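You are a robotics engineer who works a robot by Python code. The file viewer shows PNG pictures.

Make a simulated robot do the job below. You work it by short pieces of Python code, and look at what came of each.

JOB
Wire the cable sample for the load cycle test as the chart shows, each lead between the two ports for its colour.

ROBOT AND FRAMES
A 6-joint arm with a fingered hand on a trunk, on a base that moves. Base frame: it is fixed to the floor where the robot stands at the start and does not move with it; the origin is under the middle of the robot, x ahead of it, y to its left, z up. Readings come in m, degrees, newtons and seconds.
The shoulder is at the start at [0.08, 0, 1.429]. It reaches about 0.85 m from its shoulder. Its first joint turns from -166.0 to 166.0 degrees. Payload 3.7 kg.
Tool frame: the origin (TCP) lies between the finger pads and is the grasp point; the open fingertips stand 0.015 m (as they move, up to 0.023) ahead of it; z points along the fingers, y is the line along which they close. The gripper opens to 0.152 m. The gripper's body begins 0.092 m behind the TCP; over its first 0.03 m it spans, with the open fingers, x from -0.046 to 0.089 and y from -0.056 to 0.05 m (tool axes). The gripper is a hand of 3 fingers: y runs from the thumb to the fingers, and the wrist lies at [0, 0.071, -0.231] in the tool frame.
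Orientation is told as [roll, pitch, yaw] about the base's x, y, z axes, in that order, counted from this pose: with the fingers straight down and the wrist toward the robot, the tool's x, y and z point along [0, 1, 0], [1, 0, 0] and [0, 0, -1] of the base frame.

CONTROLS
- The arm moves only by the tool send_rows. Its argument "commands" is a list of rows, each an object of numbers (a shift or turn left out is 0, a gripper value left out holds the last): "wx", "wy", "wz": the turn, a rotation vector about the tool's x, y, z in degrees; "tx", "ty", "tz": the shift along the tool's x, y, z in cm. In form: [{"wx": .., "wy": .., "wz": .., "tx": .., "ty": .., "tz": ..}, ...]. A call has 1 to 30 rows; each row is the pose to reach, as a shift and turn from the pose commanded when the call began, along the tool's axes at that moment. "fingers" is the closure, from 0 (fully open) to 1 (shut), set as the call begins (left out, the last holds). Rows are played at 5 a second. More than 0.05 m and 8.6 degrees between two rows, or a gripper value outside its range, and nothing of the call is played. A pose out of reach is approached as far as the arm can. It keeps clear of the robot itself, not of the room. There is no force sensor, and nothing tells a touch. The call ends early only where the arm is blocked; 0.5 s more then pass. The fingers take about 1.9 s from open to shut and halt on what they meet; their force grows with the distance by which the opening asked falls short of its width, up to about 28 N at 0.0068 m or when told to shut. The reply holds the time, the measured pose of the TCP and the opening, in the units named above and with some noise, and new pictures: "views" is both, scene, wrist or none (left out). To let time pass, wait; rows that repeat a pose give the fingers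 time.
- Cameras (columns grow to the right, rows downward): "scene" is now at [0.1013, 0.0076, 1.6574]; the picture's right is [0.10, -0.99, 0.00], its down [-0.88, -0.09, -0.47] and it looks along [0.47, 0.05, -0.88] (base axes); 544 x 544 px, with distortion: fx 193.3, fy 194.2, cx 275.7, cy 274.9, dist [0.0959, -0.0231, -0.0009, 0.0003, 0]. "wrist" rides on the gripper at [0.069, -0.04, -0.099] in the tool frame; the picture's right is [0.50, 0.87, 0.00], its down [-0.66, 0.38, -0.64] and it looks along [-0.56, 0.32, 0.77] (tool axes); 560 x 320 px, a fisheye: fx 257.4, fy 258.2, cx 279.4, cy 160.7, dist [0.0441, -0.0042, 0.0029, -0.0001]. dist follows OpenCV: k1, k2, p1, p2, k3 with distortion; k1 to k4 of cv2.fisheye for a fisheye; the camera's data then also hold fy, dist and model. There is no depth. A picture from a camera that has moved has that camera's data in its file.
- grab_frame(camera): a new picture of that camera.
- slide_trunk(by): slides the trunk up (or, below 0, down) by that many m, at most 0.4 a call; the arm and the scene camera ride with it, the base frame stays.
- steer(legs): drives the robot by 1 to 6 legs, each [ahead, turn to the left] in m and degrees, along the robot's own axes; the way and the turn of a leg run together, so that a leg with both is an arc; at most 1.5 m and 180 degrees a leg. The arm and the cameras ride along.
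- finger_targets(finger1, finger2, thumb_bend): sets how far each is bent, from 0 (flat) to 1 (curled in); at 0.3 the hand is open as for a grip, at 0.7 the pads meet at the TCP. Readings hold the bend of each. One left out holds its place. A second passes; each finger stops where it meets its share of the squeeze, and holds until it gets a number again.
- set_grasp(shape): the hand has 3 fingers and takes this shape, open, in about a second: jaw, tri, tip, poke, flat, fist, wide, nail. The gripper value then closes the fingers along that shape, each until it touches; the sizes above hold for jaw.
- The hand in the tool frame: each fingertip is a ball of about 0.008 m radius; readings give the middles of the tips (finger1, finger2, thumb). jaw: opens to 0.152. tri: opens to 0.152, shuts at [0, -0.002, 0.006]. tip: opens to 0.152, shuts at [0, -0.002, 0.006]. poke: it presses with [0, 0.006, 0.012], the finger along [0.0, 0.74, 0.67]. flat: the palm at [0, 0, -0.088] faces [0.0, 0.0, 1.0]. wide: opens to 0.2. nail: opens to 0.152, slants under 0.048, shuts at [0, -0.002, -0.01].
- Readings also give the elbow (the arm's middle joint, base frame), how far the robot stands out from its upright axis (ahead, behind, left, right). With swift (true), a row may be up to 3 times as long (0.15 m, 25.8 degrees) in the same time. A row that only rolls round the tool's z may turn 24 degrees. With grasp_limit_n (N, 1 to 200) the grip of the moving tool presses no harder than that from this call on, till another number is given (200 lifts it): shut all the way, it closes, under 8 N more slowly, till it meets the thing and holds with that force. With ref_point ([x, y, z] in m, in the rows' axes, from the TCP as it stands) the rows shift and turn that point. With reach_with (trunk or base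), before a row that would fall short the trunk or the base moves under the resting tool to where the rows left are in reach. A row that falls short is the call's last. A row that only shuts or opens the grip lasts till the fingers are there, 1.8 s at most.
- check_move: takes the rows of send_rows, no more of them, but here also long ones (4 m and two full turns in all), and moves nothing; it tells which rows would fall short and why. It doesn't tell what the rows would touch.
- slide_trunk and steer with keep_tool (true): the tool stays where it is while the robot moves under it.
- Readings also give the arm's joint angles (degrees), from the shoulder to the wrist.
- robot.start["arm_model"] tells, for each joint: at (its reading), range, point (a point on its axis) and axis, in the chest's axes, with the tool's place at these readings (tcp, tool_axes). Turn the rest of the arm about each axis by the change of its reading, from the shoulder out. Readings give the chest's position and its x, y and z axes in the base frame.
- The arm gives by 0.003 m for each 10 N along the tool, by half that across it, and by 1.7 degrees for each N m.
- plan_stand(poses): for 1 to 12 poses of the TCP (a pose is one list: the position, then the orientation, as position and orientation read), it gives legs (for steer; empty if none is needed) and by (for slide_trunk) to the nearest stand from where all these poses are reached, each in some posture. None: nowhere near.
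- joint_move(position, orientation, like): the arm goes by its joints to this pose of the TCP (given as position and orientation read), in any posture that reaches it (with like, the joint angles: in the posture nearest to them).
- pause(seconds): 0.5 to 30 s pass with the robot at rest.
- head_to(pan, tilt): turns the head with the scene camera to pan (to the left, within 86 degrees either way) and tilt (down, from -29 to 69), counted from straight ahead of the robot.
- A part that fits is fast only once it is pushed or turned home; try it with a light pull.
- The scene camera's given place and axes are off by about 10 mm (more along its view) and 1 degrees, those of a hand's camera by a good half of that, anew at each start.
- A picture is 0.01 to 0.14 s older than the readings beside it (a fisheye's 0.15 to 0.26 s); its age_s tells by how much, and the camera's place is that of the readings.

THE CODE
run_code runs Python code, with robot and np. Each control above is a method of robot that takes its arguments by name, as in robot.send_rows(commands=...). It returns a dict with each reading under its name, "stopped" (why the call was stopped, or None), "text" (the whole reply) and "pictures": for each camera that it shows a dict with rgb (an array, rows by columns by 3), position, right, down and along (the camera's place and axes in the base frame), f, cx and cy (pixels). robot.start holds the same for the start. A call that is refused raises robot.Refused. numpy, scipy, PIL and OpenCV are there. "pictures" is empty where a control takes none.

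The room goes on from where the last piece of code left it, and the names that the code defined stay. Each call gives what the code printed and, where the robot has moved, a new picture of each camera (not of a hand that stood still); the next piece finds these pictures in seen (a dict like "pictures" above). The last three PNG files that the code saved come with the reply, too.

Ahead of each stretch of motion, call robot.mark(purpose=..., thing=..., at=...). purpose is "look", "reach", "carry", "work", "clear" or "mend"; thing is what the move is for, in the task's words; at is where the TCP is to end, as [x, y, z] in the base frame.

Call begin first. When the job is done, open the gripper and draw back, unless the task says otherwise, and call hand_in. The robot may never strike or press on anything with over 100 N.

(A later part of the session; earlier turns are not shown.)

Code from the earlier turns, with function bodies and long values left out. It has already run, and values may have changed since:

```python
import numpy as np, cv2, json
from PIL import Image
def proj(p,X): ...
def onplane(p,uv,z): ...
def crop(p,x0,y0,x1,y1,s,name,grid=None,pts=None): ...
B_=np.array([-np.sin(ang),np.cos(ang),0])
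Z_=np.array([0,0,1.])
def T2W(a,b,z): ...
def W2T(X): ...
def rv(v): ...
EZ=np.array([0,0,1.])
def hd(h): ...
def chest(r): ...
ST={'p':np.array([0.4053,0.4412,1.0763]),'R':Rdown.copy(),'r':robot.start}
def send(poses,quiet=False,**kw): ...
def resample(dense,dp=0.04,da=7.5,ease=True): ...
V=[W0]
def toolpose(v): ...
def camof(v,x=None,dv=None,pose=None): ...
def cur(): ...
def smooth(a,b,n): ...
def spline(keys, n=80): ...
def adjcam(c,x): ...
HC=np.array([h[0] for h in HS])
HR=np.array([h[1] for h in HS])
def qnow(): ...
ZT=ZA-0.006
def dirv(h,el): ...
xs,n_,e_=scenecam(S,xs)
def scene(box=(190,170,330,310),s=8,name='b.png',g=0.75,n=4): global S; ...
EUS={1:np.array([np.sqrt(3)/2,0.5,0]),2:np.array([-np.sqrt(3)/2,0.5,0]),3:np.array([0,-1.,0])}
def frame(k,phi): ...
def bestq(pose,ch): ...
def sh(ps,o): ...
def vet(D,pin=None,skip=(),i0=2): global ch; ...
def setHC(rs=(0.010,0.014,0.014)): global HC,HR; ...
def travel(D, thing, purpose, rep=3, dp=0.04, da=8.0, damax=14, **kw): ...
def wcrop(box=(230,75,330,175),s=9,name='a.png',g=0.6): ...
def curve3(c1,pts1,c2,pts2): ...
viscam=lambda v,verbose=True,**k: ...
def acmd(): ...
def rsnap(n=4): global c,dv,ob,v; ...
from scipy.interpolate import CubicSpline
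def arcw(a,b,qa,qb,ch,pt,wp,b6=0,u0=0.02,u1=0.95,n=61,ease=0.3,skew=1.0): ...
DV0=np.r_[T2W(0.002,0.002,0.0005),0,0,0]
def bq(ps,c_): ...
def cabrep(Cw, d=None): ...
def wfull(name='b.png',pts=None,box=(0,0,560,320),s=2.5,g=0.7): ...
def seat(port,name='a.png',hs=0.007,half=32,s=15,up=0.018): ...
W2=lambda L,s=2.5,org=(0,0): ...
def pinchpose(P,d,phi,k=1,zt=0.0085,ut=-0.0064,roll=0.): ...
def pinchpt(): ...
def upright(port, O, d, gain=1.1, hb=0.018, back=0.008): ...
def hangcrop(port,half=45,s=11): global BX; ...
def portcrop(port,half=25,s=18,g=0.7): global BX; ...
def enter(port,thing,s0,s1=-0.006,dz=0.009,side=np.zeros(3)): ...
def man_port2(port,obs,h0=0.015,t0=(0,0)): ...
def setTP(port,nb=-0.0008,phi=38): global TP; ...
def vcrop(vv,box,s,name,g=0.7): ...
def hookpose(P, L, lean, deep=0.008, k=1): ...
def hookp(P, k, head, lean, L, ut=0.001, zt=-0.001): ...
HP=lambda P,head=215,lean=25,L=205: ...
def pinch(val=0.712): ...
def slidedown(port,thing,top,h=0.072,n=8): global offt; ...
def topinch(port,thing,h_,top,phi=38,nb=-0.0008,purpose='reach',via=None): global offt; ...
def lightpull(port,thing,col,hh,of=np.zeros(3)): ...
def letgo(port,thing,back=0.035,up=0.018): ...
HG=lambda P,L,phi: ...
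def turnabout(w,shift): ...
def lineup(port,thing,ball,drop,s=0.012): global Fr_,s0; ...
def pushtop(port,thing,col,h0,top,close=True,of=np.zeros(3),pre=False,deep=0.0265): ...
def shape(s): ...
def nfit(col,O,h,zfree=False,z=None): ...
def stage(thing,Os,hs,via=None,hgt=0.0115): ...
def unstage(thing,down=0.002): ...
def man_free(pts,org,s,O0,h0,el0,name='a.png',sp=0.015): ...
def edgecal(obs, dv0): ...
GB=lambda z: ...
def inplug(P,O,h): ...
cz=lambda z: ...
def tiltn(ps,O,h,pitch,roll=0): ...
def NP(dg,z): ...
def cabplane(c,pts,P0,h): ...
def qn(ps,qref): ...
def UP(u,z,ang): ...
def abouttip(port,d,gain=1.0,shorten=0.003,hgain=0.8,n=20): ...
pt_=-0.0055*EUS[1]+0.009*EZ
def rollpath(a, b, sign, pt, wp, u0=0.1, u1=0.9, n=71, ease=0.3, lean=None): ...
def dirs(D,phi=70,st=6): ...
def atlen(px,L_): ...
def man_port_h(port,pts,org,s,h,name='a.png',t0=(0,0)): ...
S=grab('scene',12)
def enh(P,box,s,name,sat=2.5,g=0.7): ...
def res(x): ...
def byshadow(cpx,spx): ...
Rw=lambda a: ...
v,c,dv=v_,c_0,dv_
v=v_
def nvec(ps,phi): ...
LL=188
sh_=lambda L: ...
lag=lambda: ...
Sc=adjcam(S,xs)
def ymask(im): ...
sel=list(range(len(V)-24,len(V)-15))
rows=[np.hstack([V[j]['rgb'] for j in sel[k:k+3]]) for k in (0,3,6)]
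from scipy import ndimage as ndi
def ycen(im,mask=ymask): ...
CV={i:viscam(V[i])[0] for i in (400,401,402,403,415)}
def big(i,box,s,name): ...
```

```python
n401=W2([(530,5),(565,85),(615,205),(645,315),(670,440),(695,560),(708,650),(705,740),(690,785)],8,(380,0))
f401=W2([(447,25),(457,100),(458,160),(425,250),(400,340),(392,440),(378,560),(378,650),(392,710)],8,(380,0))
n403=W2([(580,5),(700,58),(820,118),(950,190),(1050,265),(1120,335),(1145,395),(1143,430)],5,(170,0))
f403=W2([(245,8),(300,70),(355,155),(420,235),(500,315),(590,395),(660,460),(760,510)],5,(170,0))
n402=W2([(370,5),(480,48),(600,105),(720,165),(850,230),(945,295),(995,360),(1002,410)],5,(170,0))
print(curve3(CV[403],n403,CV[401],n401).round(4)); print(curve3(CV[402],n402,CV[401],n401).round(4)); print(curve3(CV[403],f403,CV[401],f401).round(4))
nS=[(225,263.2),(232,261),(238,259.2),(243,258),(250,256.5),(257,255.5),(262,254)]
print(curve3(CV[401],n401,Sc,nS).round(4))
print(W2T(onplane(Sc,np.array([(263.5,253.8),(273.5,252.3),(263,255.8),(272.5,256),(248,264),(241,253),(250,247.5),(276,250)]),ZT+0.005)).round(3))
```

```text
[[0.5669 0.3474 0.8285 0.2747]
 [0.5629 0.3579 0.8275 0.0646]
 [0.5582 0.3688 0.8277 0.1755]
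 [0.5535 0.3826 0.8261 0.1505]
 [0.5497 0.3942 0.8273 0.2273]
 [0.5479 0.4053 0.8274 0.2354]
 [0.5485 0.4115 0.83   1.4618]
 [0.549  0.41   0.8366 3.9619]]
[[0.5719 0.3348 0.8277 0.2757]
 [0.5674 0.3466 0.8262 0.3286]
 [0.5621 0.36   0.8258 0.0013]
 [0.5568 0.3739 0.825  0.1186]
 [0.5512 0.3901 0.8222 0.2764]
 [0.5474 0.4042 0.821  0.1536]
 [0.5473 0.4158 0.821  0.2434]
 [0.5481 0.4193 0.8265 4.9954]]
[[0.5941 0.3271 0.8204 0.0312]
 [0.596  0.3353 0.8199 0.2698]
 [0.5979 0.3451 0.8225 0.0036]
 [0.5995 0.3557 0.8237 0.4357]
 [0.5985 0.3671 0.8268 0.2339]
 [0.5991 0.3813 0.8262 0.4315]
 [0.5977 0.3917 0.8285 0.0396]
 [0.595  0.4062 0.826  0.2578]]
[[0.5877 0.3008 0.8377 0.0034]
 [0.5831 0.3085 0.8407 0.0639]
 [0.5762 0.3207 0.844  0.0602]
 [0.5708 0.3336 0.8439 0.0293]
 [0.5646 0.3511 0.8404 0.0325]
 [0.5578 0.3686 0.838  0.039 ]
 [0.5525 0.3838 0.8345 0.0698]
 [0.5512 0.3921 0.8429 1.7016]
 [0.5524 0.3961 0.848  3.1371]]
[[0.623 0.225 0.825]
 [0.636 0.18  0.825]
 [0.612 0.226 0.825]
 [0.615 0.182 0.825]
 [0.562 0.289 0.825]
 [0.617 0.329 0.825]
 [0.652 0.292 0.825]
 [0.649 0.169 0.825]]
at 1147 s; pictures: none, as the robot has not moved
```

```python
ch=chest(ST['r']); print(qnow().round(), ch[0] if isinstance(ch,tuple) else ch)
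Py=T2W(0.569,0.342,0.830); hy=-70
for phi in (70,78,85):
    ps=pinchpose(Py,dirv(hy,0),phi,zt=0.0095); print(phi,bq(ps,ch),bestq(ps,ch)[0].round(), bq((ps[0]+0.07*Z_,ps[1]),ch))
```

```text
[-36.  36.   0.  60. -62. -70. -70.] [0.0914 0.1038 1.3398]
70 (17, [75, -68, 155]) [-31.  27.   0.  75.  -4. -68. 155.] (18, [87, -82, 154])
78 (20, [78, -68, 152]) [-27.  26.   0.  78.   6. -68. 152.] (18, [89, -82, 154])
85 (22, [78, -68, 150]) [-23.  25.   0.  78.  14. -68. 150.] (19, [89, -82, 153])
at 1147 s; pictures: none, as the robot has not moved
```

```python
p0,R0_=cur(); a0=(p0-0.0025*Z_,R0_); a1=(p0+0.075*hd(LL-4)+0.05*Z_,R0_); mid=(p0+0.022*hd(LL-4)+0.018*Z_,R0_)
robot.mark(purpose='clear',thing='blue lead seated in B3',at=a1[0].tolist()); send([a0],quiet=True)
send([a0,a0]+resample(spline([a0,mid,a1]),dp=0.018)+[a1],fingers=0.865); rsnap(4); wfull('a.png')
```

```text
t 1149.8 stopped None tcp [0.6111 0.3814 0.9627] err mm [-5.   1.1 -1.4] rot [ 0.3 -0.2  0.3] q [-41.7, 24.9, 0.0, 89.8, -59.9, -83.5, -84.5] w 0.0218 bend [0.64, 0.64, 0.64] chz 1.3399
rings {'SCREEN': 28, 'B1': 17, 'B2': 22, 'B3': 25, 'B4': 27, 'A1': 12, 'A2': 15, 'A3': 27, 'A4': 23, 'OUT-': 28} dv [ 0.9 -1.6  0.1] [ 0.22 -0.21  0.14] med 0.13 actual-cmd [-4.2 -0.4 -0.4]
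at 1150 s; pictures: scene, wrist, a.png
```

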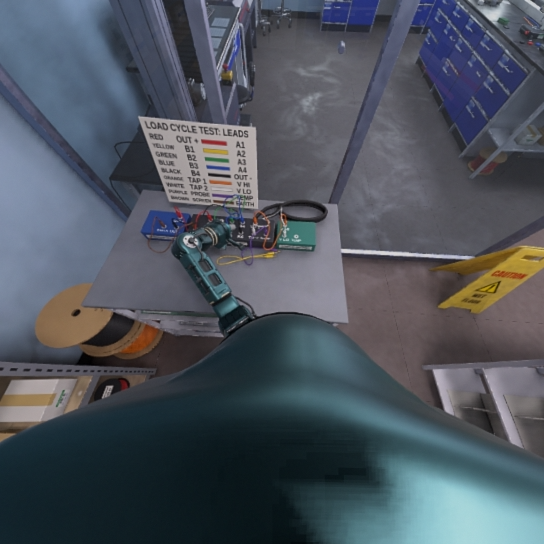

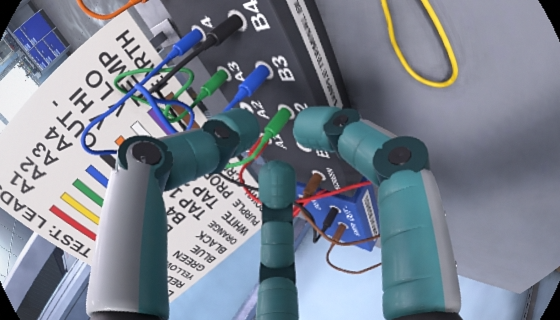

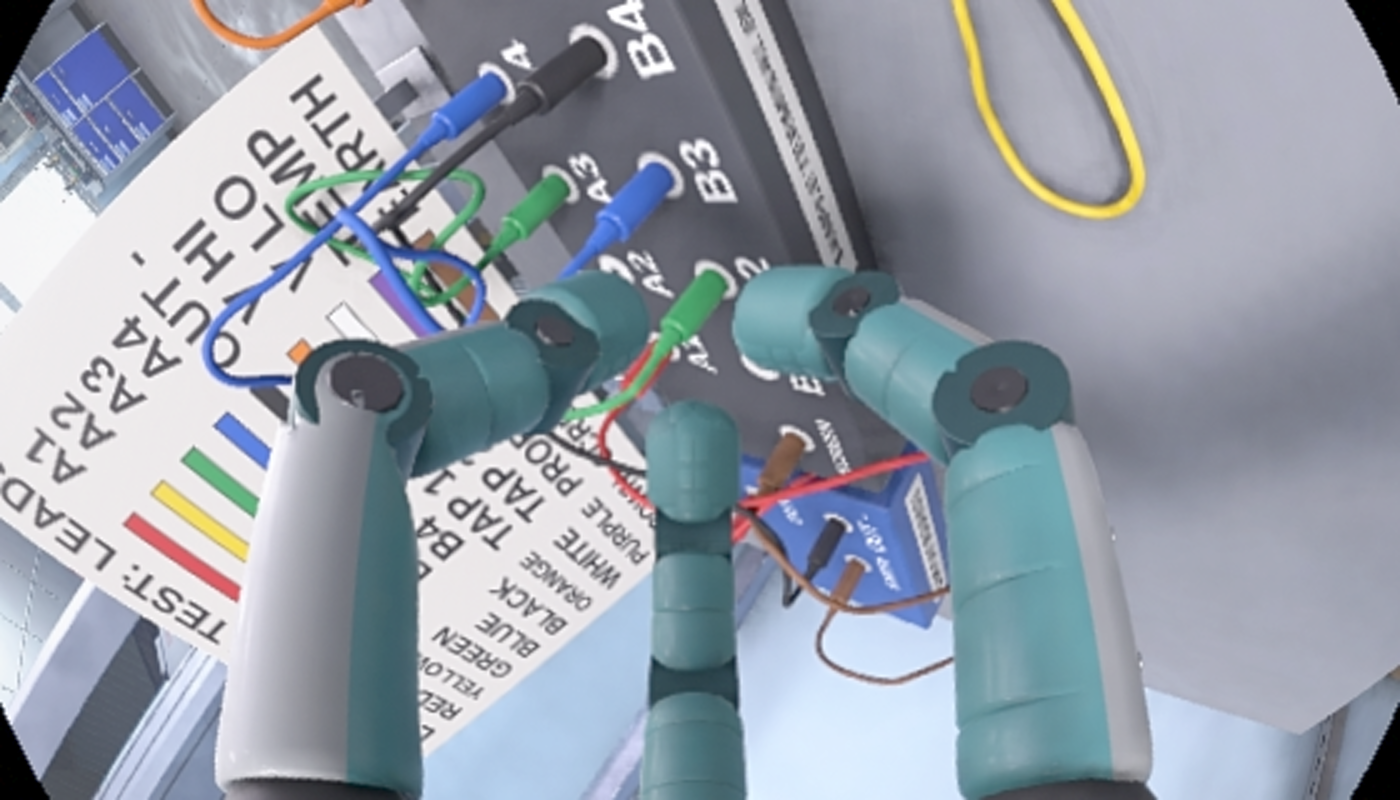

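```python
iB3=len(V)-1; CV[iB3]=c
scene((205,235,290,280),14,'b.png',0.75,10); Sc=adjcam(S,xs); big(iB3,(370,0,470,100),10,'a.png'); big(415,(460,0,560,170),6,'c.png')
```

```text
at 1150 s; pictures: b.png, a.png, c.png
```

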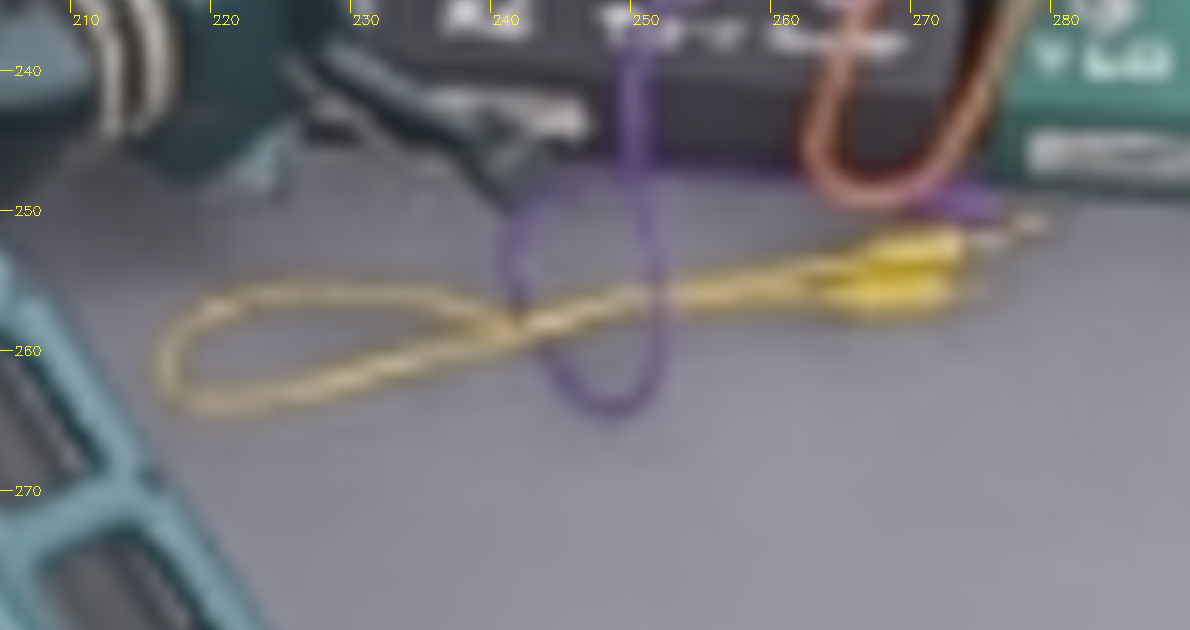

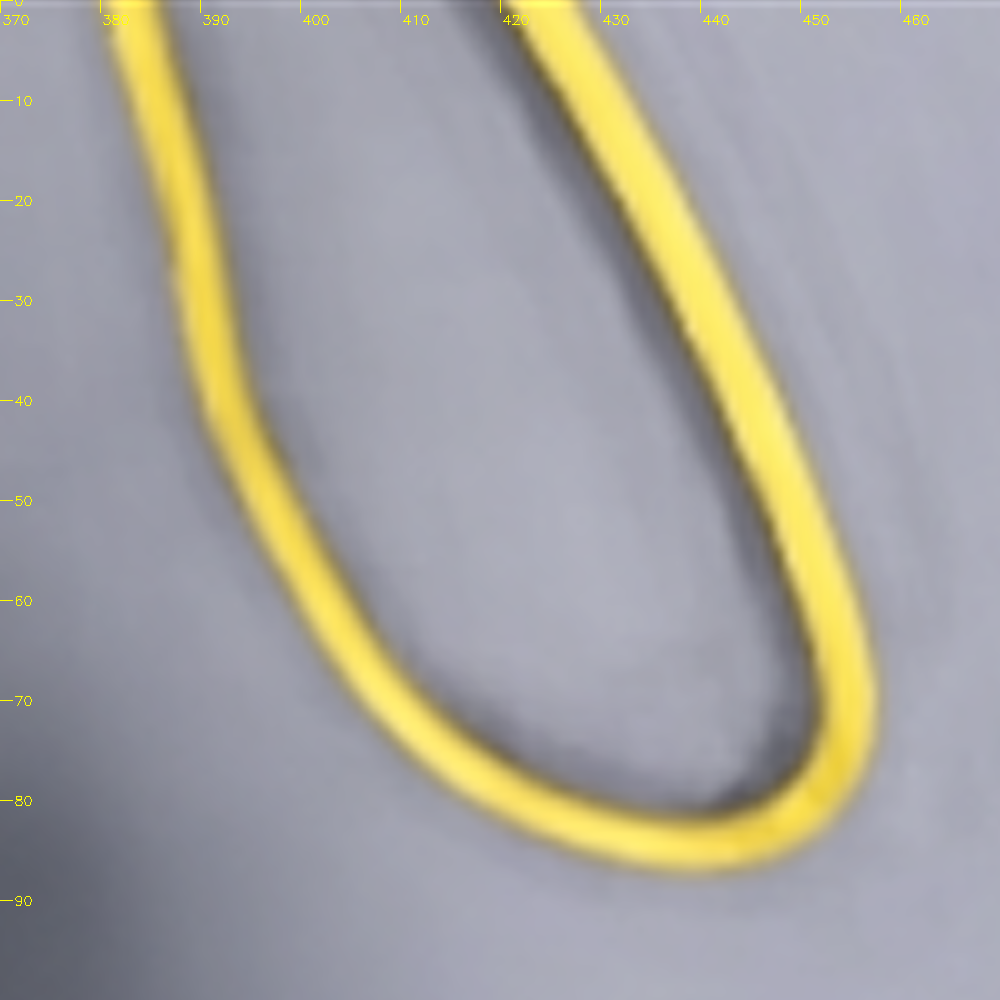

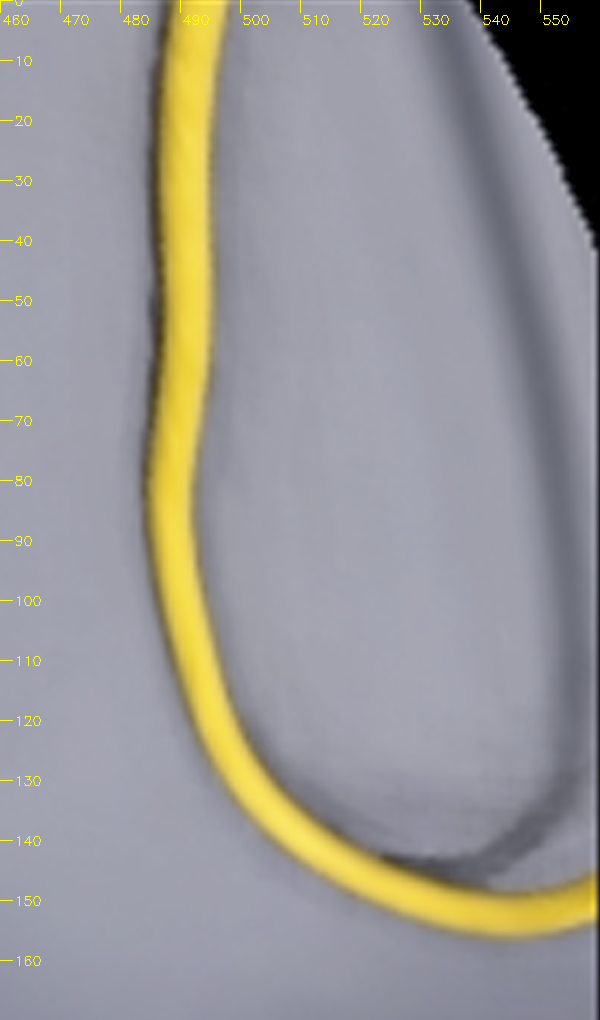

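```python
nW=W2([(545,5),(600,100),(660,210),(720,330),(780,460),(825,590),(850,700),(835,775),(770,830),(690,847),(560,822),(450,755),(350,640)],10,(370,0))
fW=W2([(130,5),(175,150),(205,300),(235,420),(290,540)],10,(370,0))
nS=W2([(650,293),(600,305),(540,322),(470,345),(400,365),(340,385),(280,399),(225,404),(185,398),(168,378),(172,345),(200,315),(250,297),(320,292),(400,298),(460,310),(510,326)],14,(205,235))
n415=W2([(597,897),(540,912),(480,912),(400,888),(320,850),(260,795),(210,710),(178,590),(170,480),(185,340),(185,160),(197,10)],6,(460,0))
print('near, wrist+scene');print(curve3(c,nW[:8],Sc,nS[:10]).round(4))
print('far, wrist+scene');print(curve3(c,fW,Sc,nS[10:]).round(4))
print('415+wrist');print(curve3(CV[415],n415[:4],c,nW[4:11]).round(4)); print(curve3(CV[415],n415[5:],c,fW+nW[::-1][:4]).round(4))
print(W2T(c['position']),W2T(CV[415]['position']),W2T(Sc['position']))
```

```text
near, wrist+scene
[[0.5658 0.3563 0.8356 0.0306]
 [0.5633 0.3637 0.8336 0.0326]
 [0.5603 0.3722 0.8322 0.0411]
 [0.5569 0.3815 0.8315 0.0278]
 [0.5531 0.3915 0.8316 0.0554]
 [0.55   0.4015 0.8323 0.0514]
 [0.548  0.4093 0.8345 0.0236]
 [0.5492 0.4172 0.8328 0.0243]]
far, wrist+scene
[[0.5991 0.3588 0.8222 0.0093]
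 [0.5965 0.3689 0.827  0.0388]
 [0.5963 0.381  0.8276 0.0385]
 [0.5963 0.3921 0.8262 0.0044]
 [0.5923 0.401  0.8296 0.0077]]
415+wrist
[[0.5507 0.4193 0.831  0.3498]
 [0.5546 0.4249 0.829  0.3354]
 [0.56   0.4283 0.8274 0.1994]
 [0.568  0.4306 0.8242 0.1285]]
[[ 0.5845  0.4266  0.8193  0.0482]
 [ 0.5916  0.4177  0.8182  0.0505]
 [ 0.5969  0.4033  0.8187  0.0023]
 [ 0.599   0.3909  0.8193  0.137 ]
 [ 0.5989  0.3765  0.8197  0.2262]
 [ 0.5996  0.36    0.8203  0.0676]
 [ 0.5984  0.3497  0.8144 14.6944]]
[0.5325 0.2977 1.0124] [0.6063 0.3042 0.9513] [0.1292 0.1418 1.5838]
at 1150 s; pictures: none, as the robot has not moved
```

```python
Py=T2W(0.569,0.345,0.832); hy=-69; PHI=80
psY=sh(pinchpose(Py,dirv(hy,0),PHI,zt=0.0095),T2W(-0.003,0,0.0005)); hov=(psY[0]+0.055*Z_+0.012*B_,psY[1])
ch=chest(ST['r']); qa=qnow(); qb=bestq(hov,ch)[0]; print(qa.round(),qb.round())
setHC((0.018,0.018,0.018))
D=arcw(cur(),hov,qa,qb,ch,pt_,[(0.585,0.385,0.965),(0.567,0.372,0.93)],b6=0); vet(D); dirs(D,70,6)
for i in range(0,61,6): p,R=D[i]; print(i,'cam',W2T(p+R@np.array([0.069,-0.04,-0.099])).round(3),'tip1',W2T(p+R@(0.05*EUS[1]-0.04*EZ)).round(3))
print(HC[18:].round(3),HR[18:])
```

```text
[-42.  25.   0.  90. -60. -84. -84.] [-27.  29.   0.  84.   7. -78. 153.]
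q end [-27.  29.   0.  84.   7. -78. 153.] margin 18.2 min|q6| 78.0 {'table': (57, 12, 60), 'box': (49, 14, 60), 'chart': (153, 19, 60), 'plugs': (77, 12, 2)}
0 [0.626 0.382 0.96 ] dir -172 -58
6 [0.612 0.384 0.965] dir 155 -60
12 [0.599 0.385 0.967] dir 117 -48
18 [0.587 0.385 0.966] dir 95 -24
24 [0.578 0.383 0.959] dir 77 2
30 [0.572 0.379 0.949] dir 55 26
36 [0.568 0.374 0.936] dir 20 39
42 [0.567 0.369 0.923] dir -18 33
48 [0.567 0.365 0.91 ] dir -44 16
54 [0.569 0.36  0.899] dir -62 -2
60 [0.572 0.356 0.887] dir -69 -10
0 cam [0.534 0.299 1.018] tip1 [0.553 0.371 0.965]
6 cam [0.509 0.3   0.992] tip1 [0.538 0.381 0.962]
12 cam [0.481 0.318 0.953] tip1 [0.526 0.398 0.959]
18 cam [0.461 0.361 0.921] tip1 [0.52  0.417 0.962]
24 cam [0.455 0.418 0.912] tip1 [0.523 0.431 0.972]
30 cam [0.471 0.468 0.931] tip1 [0.535 0.432 0.985]
36 cam [0.506 0.491 0.968] tip1 [0.551 0.416 0.995]
42 cam [0.553 0.477 1.005] tip1 [0.568 0.387 0.994]
48 cam [0.598 0.435 1.022] tip1 [0.58  0.355 0.983]
54 cam [0.633 0.384 1.017] tip1 [0.586 0.327 0.962]
60 cam [0.646 0.357 1.001] tip1 [0.589 0.313 0.945]
[[ 0.     0.    -0.115]
 [ 0.074 -0.04  -0.104]
 [ 0.     0.02  -0.17 ]
 [ 0.     0.071 -0.231]] [0.052 0.022 0.048 0.06 ]
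at 1150 s; pictures: none, as the robot has not moved
```

```python
print(travel(D,'yellow lead','reach',rep=3)); rsnap(5); wfull('a.png',pts=[Py]); iH=len(V)-1; CV[iH]=c
```

```text
t 1157.8 stopped None tcp [0.5682 0.3534 0.8954] err mm [-5.5  0.8 -1.6] rot [ 0.2 -0.1  0.2] q [-27.3, 28.1, 0.0, 85.6, 7.8, -78.4, 153.2] w 0.0218 bend [0.64, 0.64, 0.64] chz 1.3399
True
no ports
at 1158 s; pictures: scene, wrist, a.png
```

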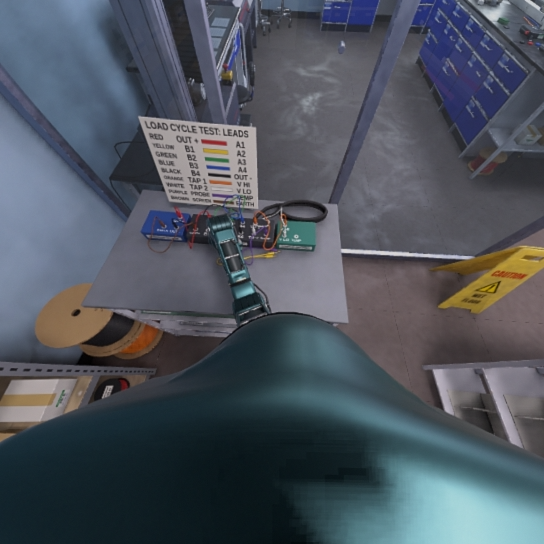

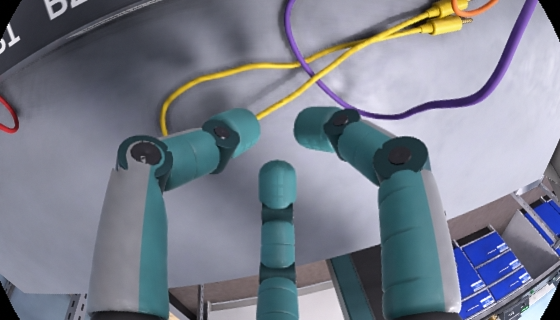

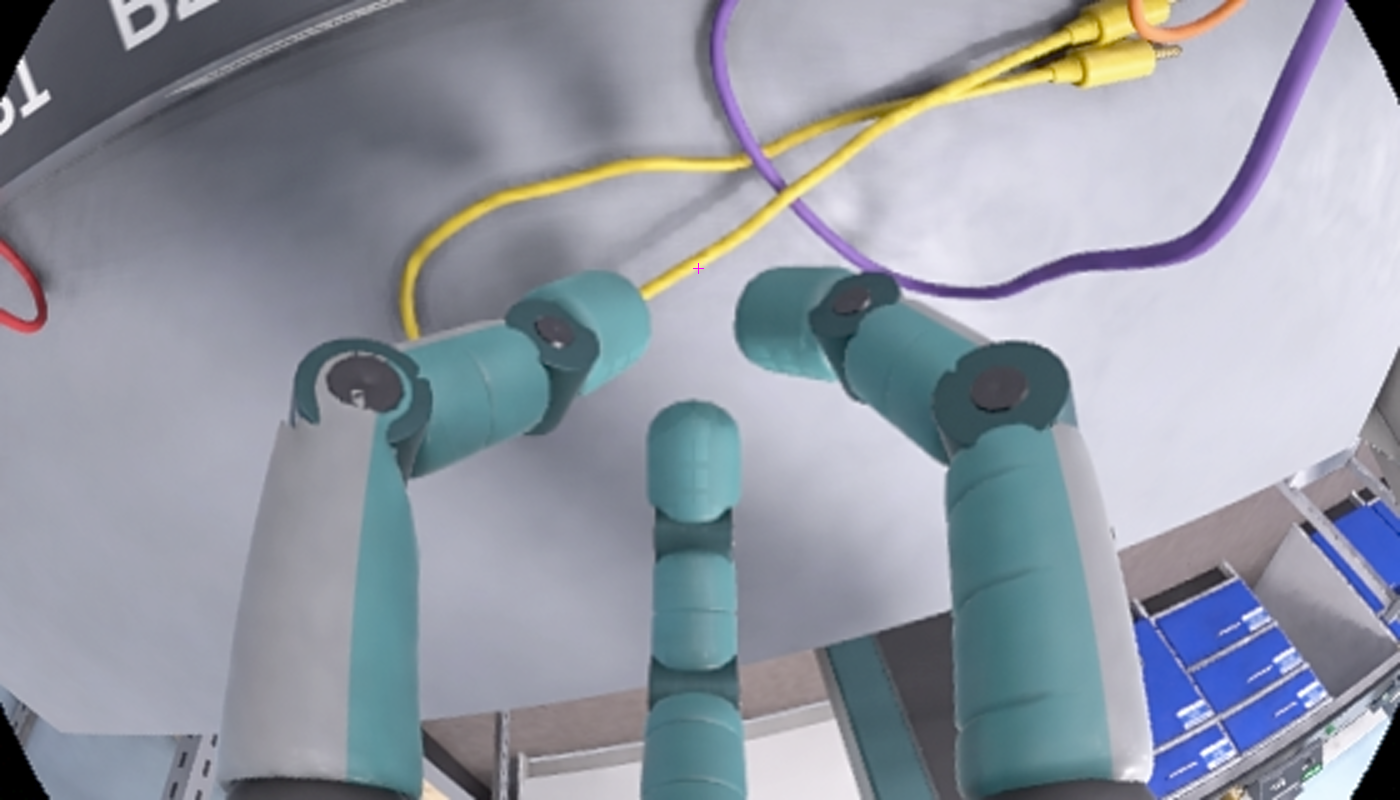

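```python
big(iH,(150,0,480,130),4.5,'a.png')
def trace(P,pts,col=(1,1,-2),hw=4,step=3):
    # snap a rough polyline to the colour ridge
    im=P['rgb'].astype(float)@np.array(col,float); pts=np.array(pts,float); L=np.r_[0,np.cumsum(np.linalg.norm(np.diff(pts,axis=0),axis=1))]; cs=CubicSpline(L,pts); out=[]
    for s in np.arange(0,L[-1]+1e-6,step):
        q=cs(s); t=cs(s,1); t/=np.linalg.norm(t); nn=np.array([-t[1],t[0]]); o=np.linspace(-hw,hw,41); U=q+o[:,None]*nn
        val=ndi.map_coordinates(im,[U[:,1],U[:,0]],order=1,mode='nearest'); w=np.clip(val-(val.min()+val.max())/2,0,None); out.append(q+(w@o/w.sum())*nn)
    return np.array(out)
nH=trace(v,W2([(655,289),(700,263),(750,228),(800,188),(850,152),(900,117),(950,92),(1000,67),(1055,42)]),hw=4,step=8)
fH=trace(v,W2([(410,320),(412,270),(445,230),(500,200),(570,182),(640,164),(700,165),(735,163)]),hw=4,step=8)
nW2=trace(V[iB3],nW,hw=5); fW2=trace(V[iB3],fW+nW[::-1][:3],hw=5); n401b=trace(V[401],n401[:6],hw=4)
print('near vs B3 view');print(curve3(c,nH[:4],CV[iB3],nW2).round(4))
print('near vs 401');print(curve3(c,nH[:10],CV[401],n401b).round(4))
print('near vs scene');print(curve3(c,nH,Sc,[(262,254),(257,255.2)]+nS[:8]).round(4))
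print('far vs B3 view');print(curve3(c,fH,CV[iB3],fW2).round(4))
```

```text
near vs B3 view
[[ 0.5656  0.3581  0.8311  0.8001]
 [ 0.5682  0.3528  0.8321  7.3769]
 [ 0.57    0.3476  0.8315 15.8759]
 [ 0.5725  0.3425  0.833  24.3766]]
near vs 401
[[0.5623 0.3581 0.824  0.1495]
 [0.565  0.3526 0.825  0.2747]
 [0.5668 0.3472 0.8245 0.0386]
 [0.5686 0.3417 0.8241 0.3012]
 [0.5706 0.3362 0.8238 0.3841]
 [0.5729 0.3309 0.8236 0.427 ]
 [0.5763 0.3261 0.8252 0.4771]
 [0.5787 0.3209 0.8232 0.4711]
 [0.5818 0.316  0.8232 0.1993]
 [0.5846 0.3109 0.8235 0.0685]]
near vs scene
[[0.5665 0.3581 0.8328 0.0918]
 [0.569  0.3529 0.8339 0.0334]
 [0.5708 0.3477 0.8333 0.1432]
 [0.5732 0.3427 0.8347 0.0615]
 [0.5751 0.3376 0.8345 0.0474]
 [0.5773 0.3326 0.8343 0.1092]
 [0.5798 0.3278 0.8341 0.1259]
 [0.5827 0.3231 0.8339 0.0669]
 [0.5856 0.3185 0.8339 0.0175]
 [0.5882 0.3138 0.8342 0.0915]
 [0.5903 0.3086 0.8329 0.1197]
 [0.5931 0.304  0.8334 0.0605]
 [0.5956 0.2989 0.8323 0.0416]
 [0.5982 0.2937 0.8313 0.0886]
 [0.6008 0.2885 0.8306 0.0977]
 [0.603  0.283  0.8302 0.1242]
 [0.605  0.2774 0.8302 0.0268]
 [0.6064 0.2708 0.8287 0.1336]
 [0.6081 0.265  0.8292 0.0743]
 [0.6096 0.2583 0.8282 0.0487]
 [0.6122 0.2518 0.8271 0.1021]
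 [0.6147 0.2452 0.8262 0.0131]
 [0.6172 0.2394 0.8273 0.1498]
 [0.6193 0.2326 0.8271 0.034 ]]
far vs B3 view
[[ 0.5729  0.4297  0.8301  5.3928]
 [ 0.5759  0.4317  0.8207  0.6842]
 [ 0.5814  0.4291  0.8198  0.0007]
 [ 0.5861  0.4252  0.8189  0.2291]
 [ 0.59    0.4194  0.8199  0.1486]
 [ 0.5925  0.4138  0.8194  0.2459]
 [ 0.5945  0.4081  0.8192  0.5013]
 [ 0.5967  0.4019  0.8211  0.6443]
 [ 0.598   0.3961  0.8215  0.6396]
 [ 0.5985  0.3903  0.8223  0.5926]
 [ 0.5981  0.3849  0.8215  0.2384]
 [ 0.5977  0.3794  0.8208  0.6554]
 [ 0.5983  0.3737  0.822   0.403 ]
 [ 0.5985  0.3683  0.8216  0.0789]
 [ 0.5988  0.3628  0.8213  0.2546]
 [ 0.5992  0.3574  0.8231  1.8979]
 [ 0.5996  0.3522  0.8271  7.8054]
 [ 0.5997  0.3472  0.8313 13.625 ]
 [ 0.5996  0.3425  0.8358 19.2793]
 [ 0.5999  0.338   0.8402 25.2051]
 [ 0.6005  0.3338  0.8448 31.4038]]
at 1158 s; pictures: a.png
```

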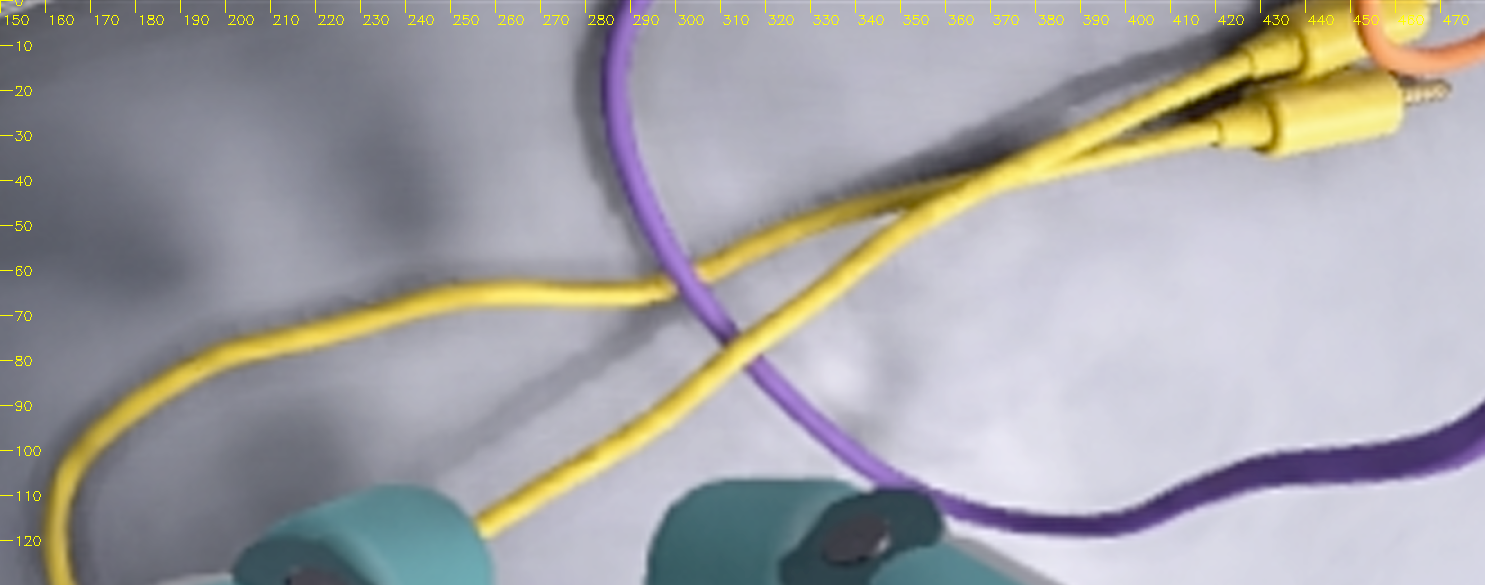

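```python
CY=curve3(c,nH,Sc,[(262,254),(257,255.2)]+nS[:8])[:,:3]; CY[:,2]-=0.001; CY[:,0]-=0.0005; CYw=np.array([T2W(*x) for x in CY])
Py=T2W(0.5744,0.338,0.8333); hy=-67; PHI=64
off=acmd(); print(W2T(off)*1000)
psY=sh(pinchpose(Py,dirv(hy,0),PHI,zt=0.0088),off); ab=(psY[0]+0.011*Z_,psY[1]); D=spline([cur(),ab]); vet(D+[psY])
robot.mark(purpose='reach',thing='yellow lead',at=psY[0].tolist()); send(resample(D,dp=0.014,da=5)+[ab]*2); rsnap(5); cabrep(CYw); wfull('a.png',pts=list(CYw[::2]),box=(180,40,380,200),s=6)
```

```text
[-2.6494  2.3234 -0.711 ]
q end [-33.  27.   0.  73.  -8. -68. 152.] margin 18.7 min|q6| 68.0 {'table': (3, 6, 80), 'box': (35, 16, 76), 'chart': (154, 19, 2), 'plugs': (49, 19, 80)}
t 1159.3 stopped None tcp [0.5742 0.3338 0.8557] err mm [-3.6 -0.1 -0. ] rot [ 0.  -0.4  0.1] q [-33.0, 26.6, 0.0, 76.9, -8.4, -70.2, 151.7] w 0.0218 bend [0.64, 0.64, 0.64] chz 1.3399
no ports
cable from pair middle: side 0.9 above -14.0 | tip heights over table [39.8 27.9 28.4] dist [np.float64(26.7), np.float64(21.7), np.float64(23.2)]
at 1159 s; pictures: scene, wrist, a.png
```

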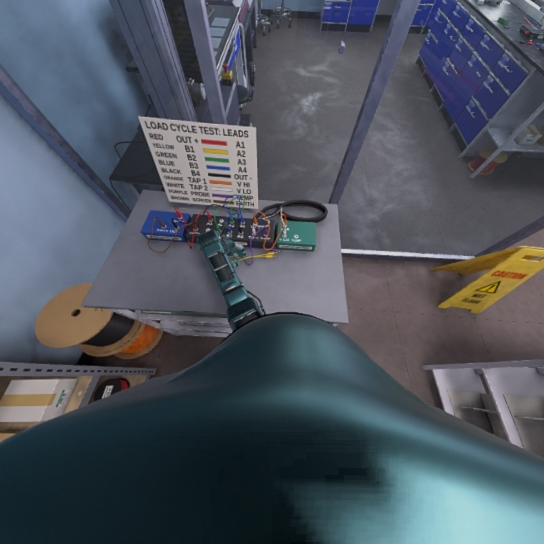

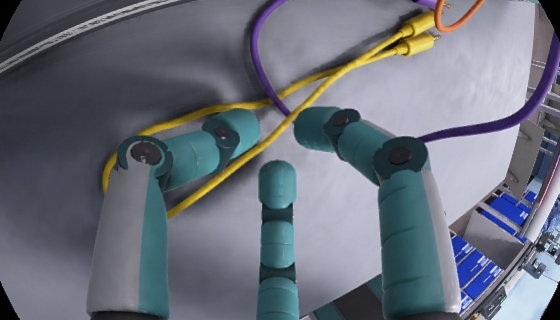

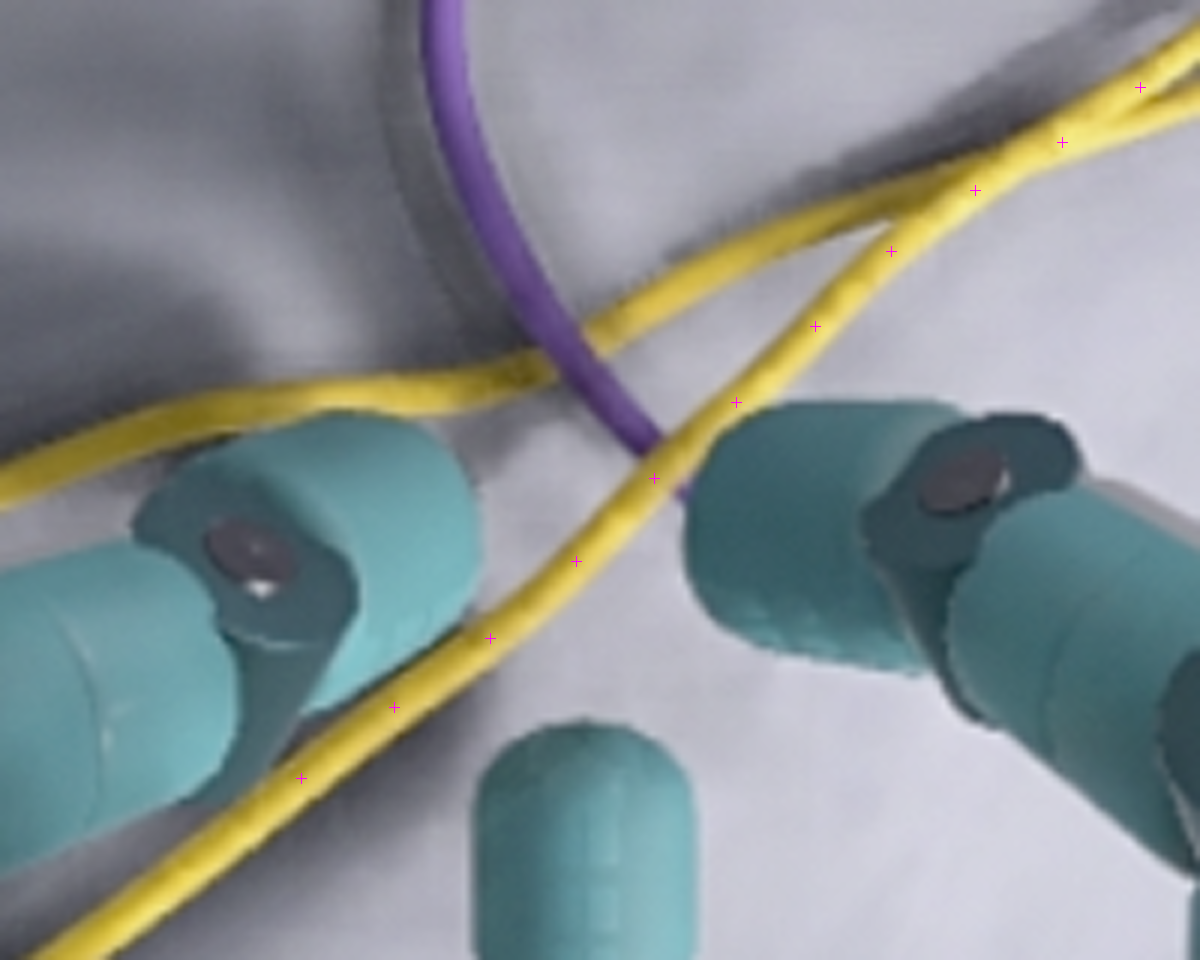

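```python
i2=len(V)-1; CV[i2]=c
n2=trace(v,W2([(150,885),(300,775),(400,700),(495,632),(575,552),(640,485),(735,398),(815,318),(890,243)],6,(180,40)),hw=5,step=8)
r1=curve3(c,n2,Sc,[(262,254),(257,255.2)]+nS[:8]); print(r1.round(4)[::2]); print(curve3(c,n2[:5],CV[iB3],nW2).round(4))
CYw=np.array([T2W(x[0]-0.0003,x[1],x[2]-0.0008) for x in r1]); s_,a_,n_=cabrep(CYw)
Pn=CYw[np.abs(W2T(CYw)[:,1]-0.338).argmin()]; print(W2T(Pn))
psY=sh(pinchpose(Pn,dirv(hy,0),PHI,zt=0.0086),acmd()); print(W2T(psY[0]-cur()[0])*1000)
```

```text
[[0.5592 0.3747 0.8324 0.0847]
 [0.5627 0.3659 0.8325 0.075 ]
 [0.5664 0.3574 0.8331 0.121 ]
 [0.5704 0.3492 0.8342 0.0293]
 [0.5735 0.3408 0.8342 0.1058]
 [0.5771 0.3325 0.8345 0.1132]
 [0.5818 0.3248 0.8348 0.0378]
 [0.5863 0.3169 0.8337 0.0274]
 [0.5906 0.3087 0.8334 0.0049]
 [0.5947 0.2996 0.832  0.1731]
 [0.5996 0.2908 0.8309 0.1014]]
[[0.5592 0.3747 0.8324 0.1318]
 [0.5614 0.3702 0.8333 0.8182]
 [0.5627 0.3659 0.8325 0.2081]
 [0.565  0.3616 0.8336 0.9731]
 [0.5664 0.3574 0.8331 0.8566]]
cable from pair middle: side 1.2 above -14.5 | tip heights over table [39.8 27.9 28.4] dist [np.float64(25.4), np.float64(21.7), np.float64(23.6)]
[0.5749 0.3366 0.8335]
[ -0.7236  -2.1574 -13.2612]
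at 1159 s; pictures: none, as the robot has not moved
```

```python
robot.mark(purpose='reach',thing='yellow lead',at=psY[0].tolist()); send(smooth(cur(),psY,4)+[psY]*2); rsnap(4); cabrep(CYw); wcrop((225,110,315,190),11,'a.png',0.8)
```

```text
t 1160.6 stopped None tcp [0.5741 0.3335 0.8405] err mm [-2.9  1.7 -2. ] rot [ 0.  -0.4  0.1] q [-32.8, 26.3, 0.0, 74.4, -8.4, -67.4, 152.0] w 0.0218 bend [0.64, 0.64, 0.64] chz 1.3399
no ports
cable from pair middle: side -0.2 above -0.1 | tip heights over table [25.3 13.3 13.9] dist [np.float64(11.4), np.float64(17.5), np.float64(17.2)]
at 1161 s; pictures: scene, wrist, a.png
```

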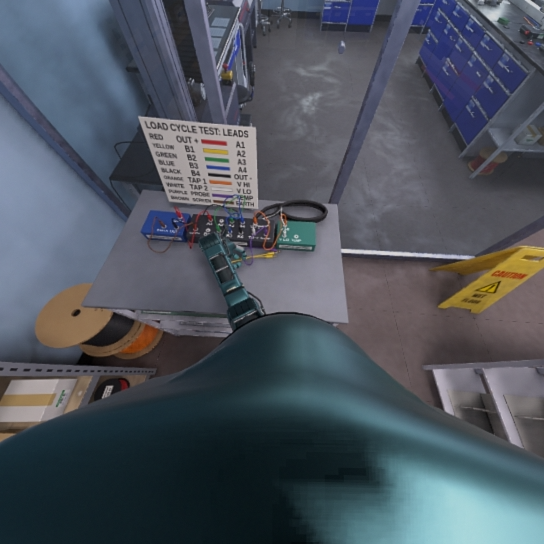

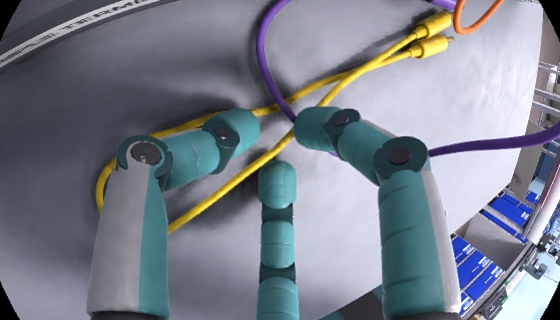

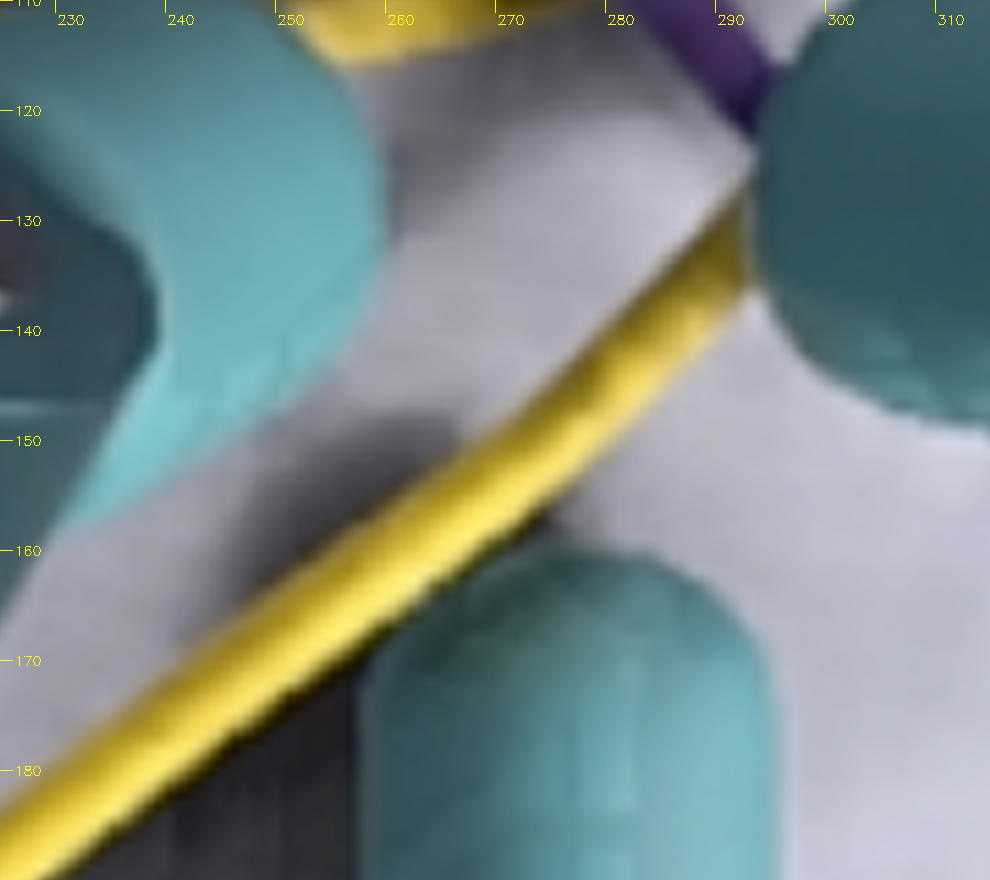

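```python
t1=(cur()[0]+0.0012*Z_,cur()[1]); robot.mark(purpose='reach',thing='yellow lead',at=t1[0].tolist()); send([t1]*2); rsnap(3); cabrep(CYw)
q_=trace(v,[(258,162),(267,155.5),(276,148.5)],hw=6,step=4); print(q_.round(1)); y267=np.interp(267,q_[:,0],q_[:,1]); print(y267)
if 153<y267<155.8: print(pinch()); rsnap(3)
wcrop((225,110,315,190),11,'a.png',0.8)
```

```text
t 1161.1 stopped None tcp [0.5739 0.3328 0.8423] err mm [-3.1  1.  -1.4] rot [ 0.1 -0.5  0.1] q [-32.8, 26.3, 0.0, 74.7, -8.4, -67.6, 151.9] w 0.0218 bend [0.64, 0.64, 0.64] chz 1.3399
no ports
cable from pair middle: side -0.3 above -1.6 | tip heights over table [26.8 14.9 15.5] dist [np.float64(13.2), np.float64(17.8), np.float64(17.1)]
[[259.  163.4]
 [262.2 160.9]
 [265.4 158.5]
 [268.7 156.2]
 [271.9 153.8]
 [275.  151.2]]
157.39231506475375
at 1161 s; pictures: scene, wrist, a.png
```

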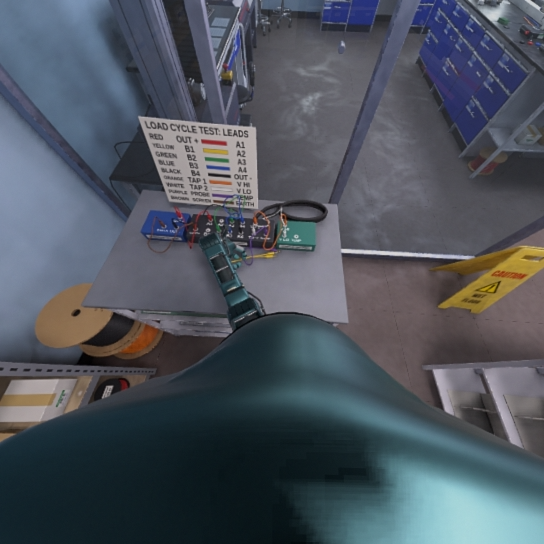

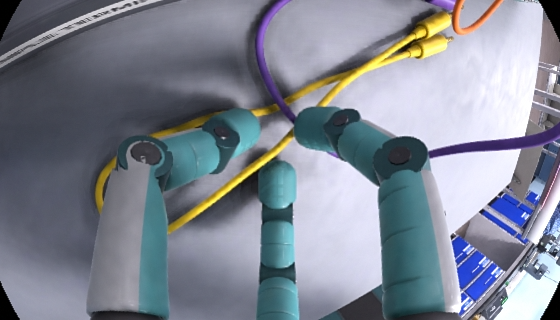

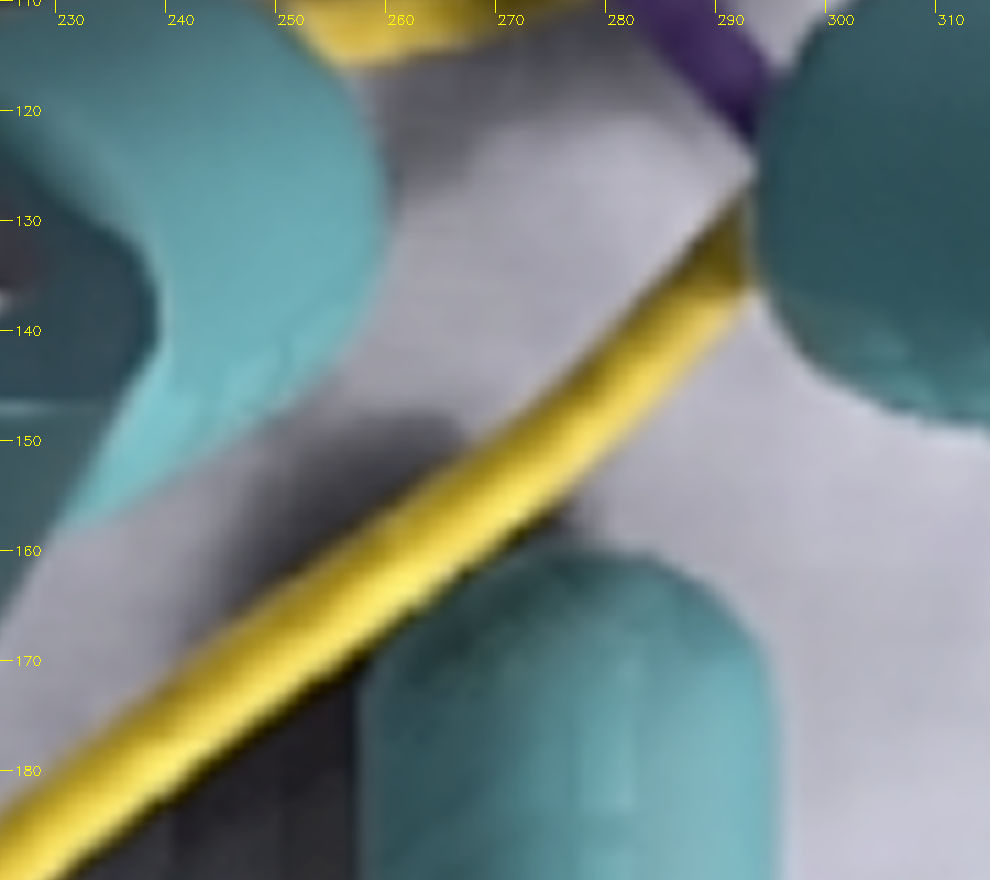

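```python
def curvey(P,rough,xq,col=(1,1,-2)):
    q_=trace(P,rough,col=col,hw=6,step=3); return np.interp(xq,q_[:,0],q_[:,1])
for j in (-2,-1):
    w=V[j]; cc=camof(w,dv=DV0); u=proj(cc,CYw); print(j,'pred y@267',np.interp(267,u[:,0],u[:,1]).round(1),'y@200',np.interp(200,u[:,0],u[:,1]).round(1),'obs',curvey(w,[(258,162),(267,155.5),(276,148.5)],267).round(1),curvey(w,[(185,220),(200,208),(215,196)],200).round(1),'far leg',curvey(w,[(256,113),(266,111),(274,109)],265).round(1),curvey(w,[(320,88),(335,79),(350,73)],335).round(1), 'pos',W2T(np.array(w['r']['position'])).round(4))
p,R=toolpose(v); Fq=R@frame(1,64); P=p+dv[:3]+R@(-0.0064*EUS[1]+0.0086*EZ); print(proj(c,P))
for i,nm in enumerate(('side','n','d')): e=(proj(c,P+0.001*Fq[:,i])-proj(c,P))[0]; print(nm,e.round(2),'dy at fixed x',round(e[1]+0.72*e[0],2))
print(W2T(Fq[:,0]))
w2=V[i2]; u=proj(CV[i2],CYw); print(np.interp(267,u[:,0],u[:,1]),curvey(w2,[(255,149),(267,142),(276,132)],267))
```

```text
-2 pred y@267 156.1 y@200 201.7 obs 156.9 207.9 far leg 110.8 79.5 pos [0.5741 0.3335 0.8405]
-1 pred y@267 153.8 y@200 201.1 obs 157.4 208.3 far leg 111.0 79.2 pos [0.5739 0.3328 0.8423]
[[266.7839 154.0381]]
side [-1.02 -1.32] dy at fixed x -2.05
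n [0.67 0.77] dy at fixed x 1.25
d [ 1.51 -1.21] dy at fixed x -0.12
[0.9196 0.3928 0.0059]
141.35142926470607 141.76777755449672
at 1161 s; pictures: none, as the robot has not moved
```

```python
t1=(cur()[0]+0.0011*Z_-0.0003*Fq[:,0],cur()[1]); send([t1]*3); rsnap(3); cabrep(CYw)
y267=curvey(v,[(258,162),(267,155.5),(276,148.5)],267); print(y267,curvey(v,[(256,113),(266,111),(274,109)],265))
if 153<y267<156.2: print(pinch()); rsnap(3)
wcrop((225,110,315,190),11,'a.png',0.8)
```

```text
t 1161.8 stopped None tcp [0.5729 0.3329 0.8442] err mm [-3.9  1.3 -0.6] rot [ 0.1 -0.5  0.1] q [-32.7, 26.0, 0.0, 75.3, -8.3, -68.0, 151.8] w 0.0218 bend [0.64, 0.64, 0.64] chz 1.3399
no ports
cable from pair middle: side -1.8 above -1.9 | tip heights over table [27.1 15.2 15.7] dist [np.float64(14.1), np.float64(19.3), np.float64(15.7)]
152.78592358515635 108.33368848057007
at 1162 s; pictures: scene, wrist, a.png
```

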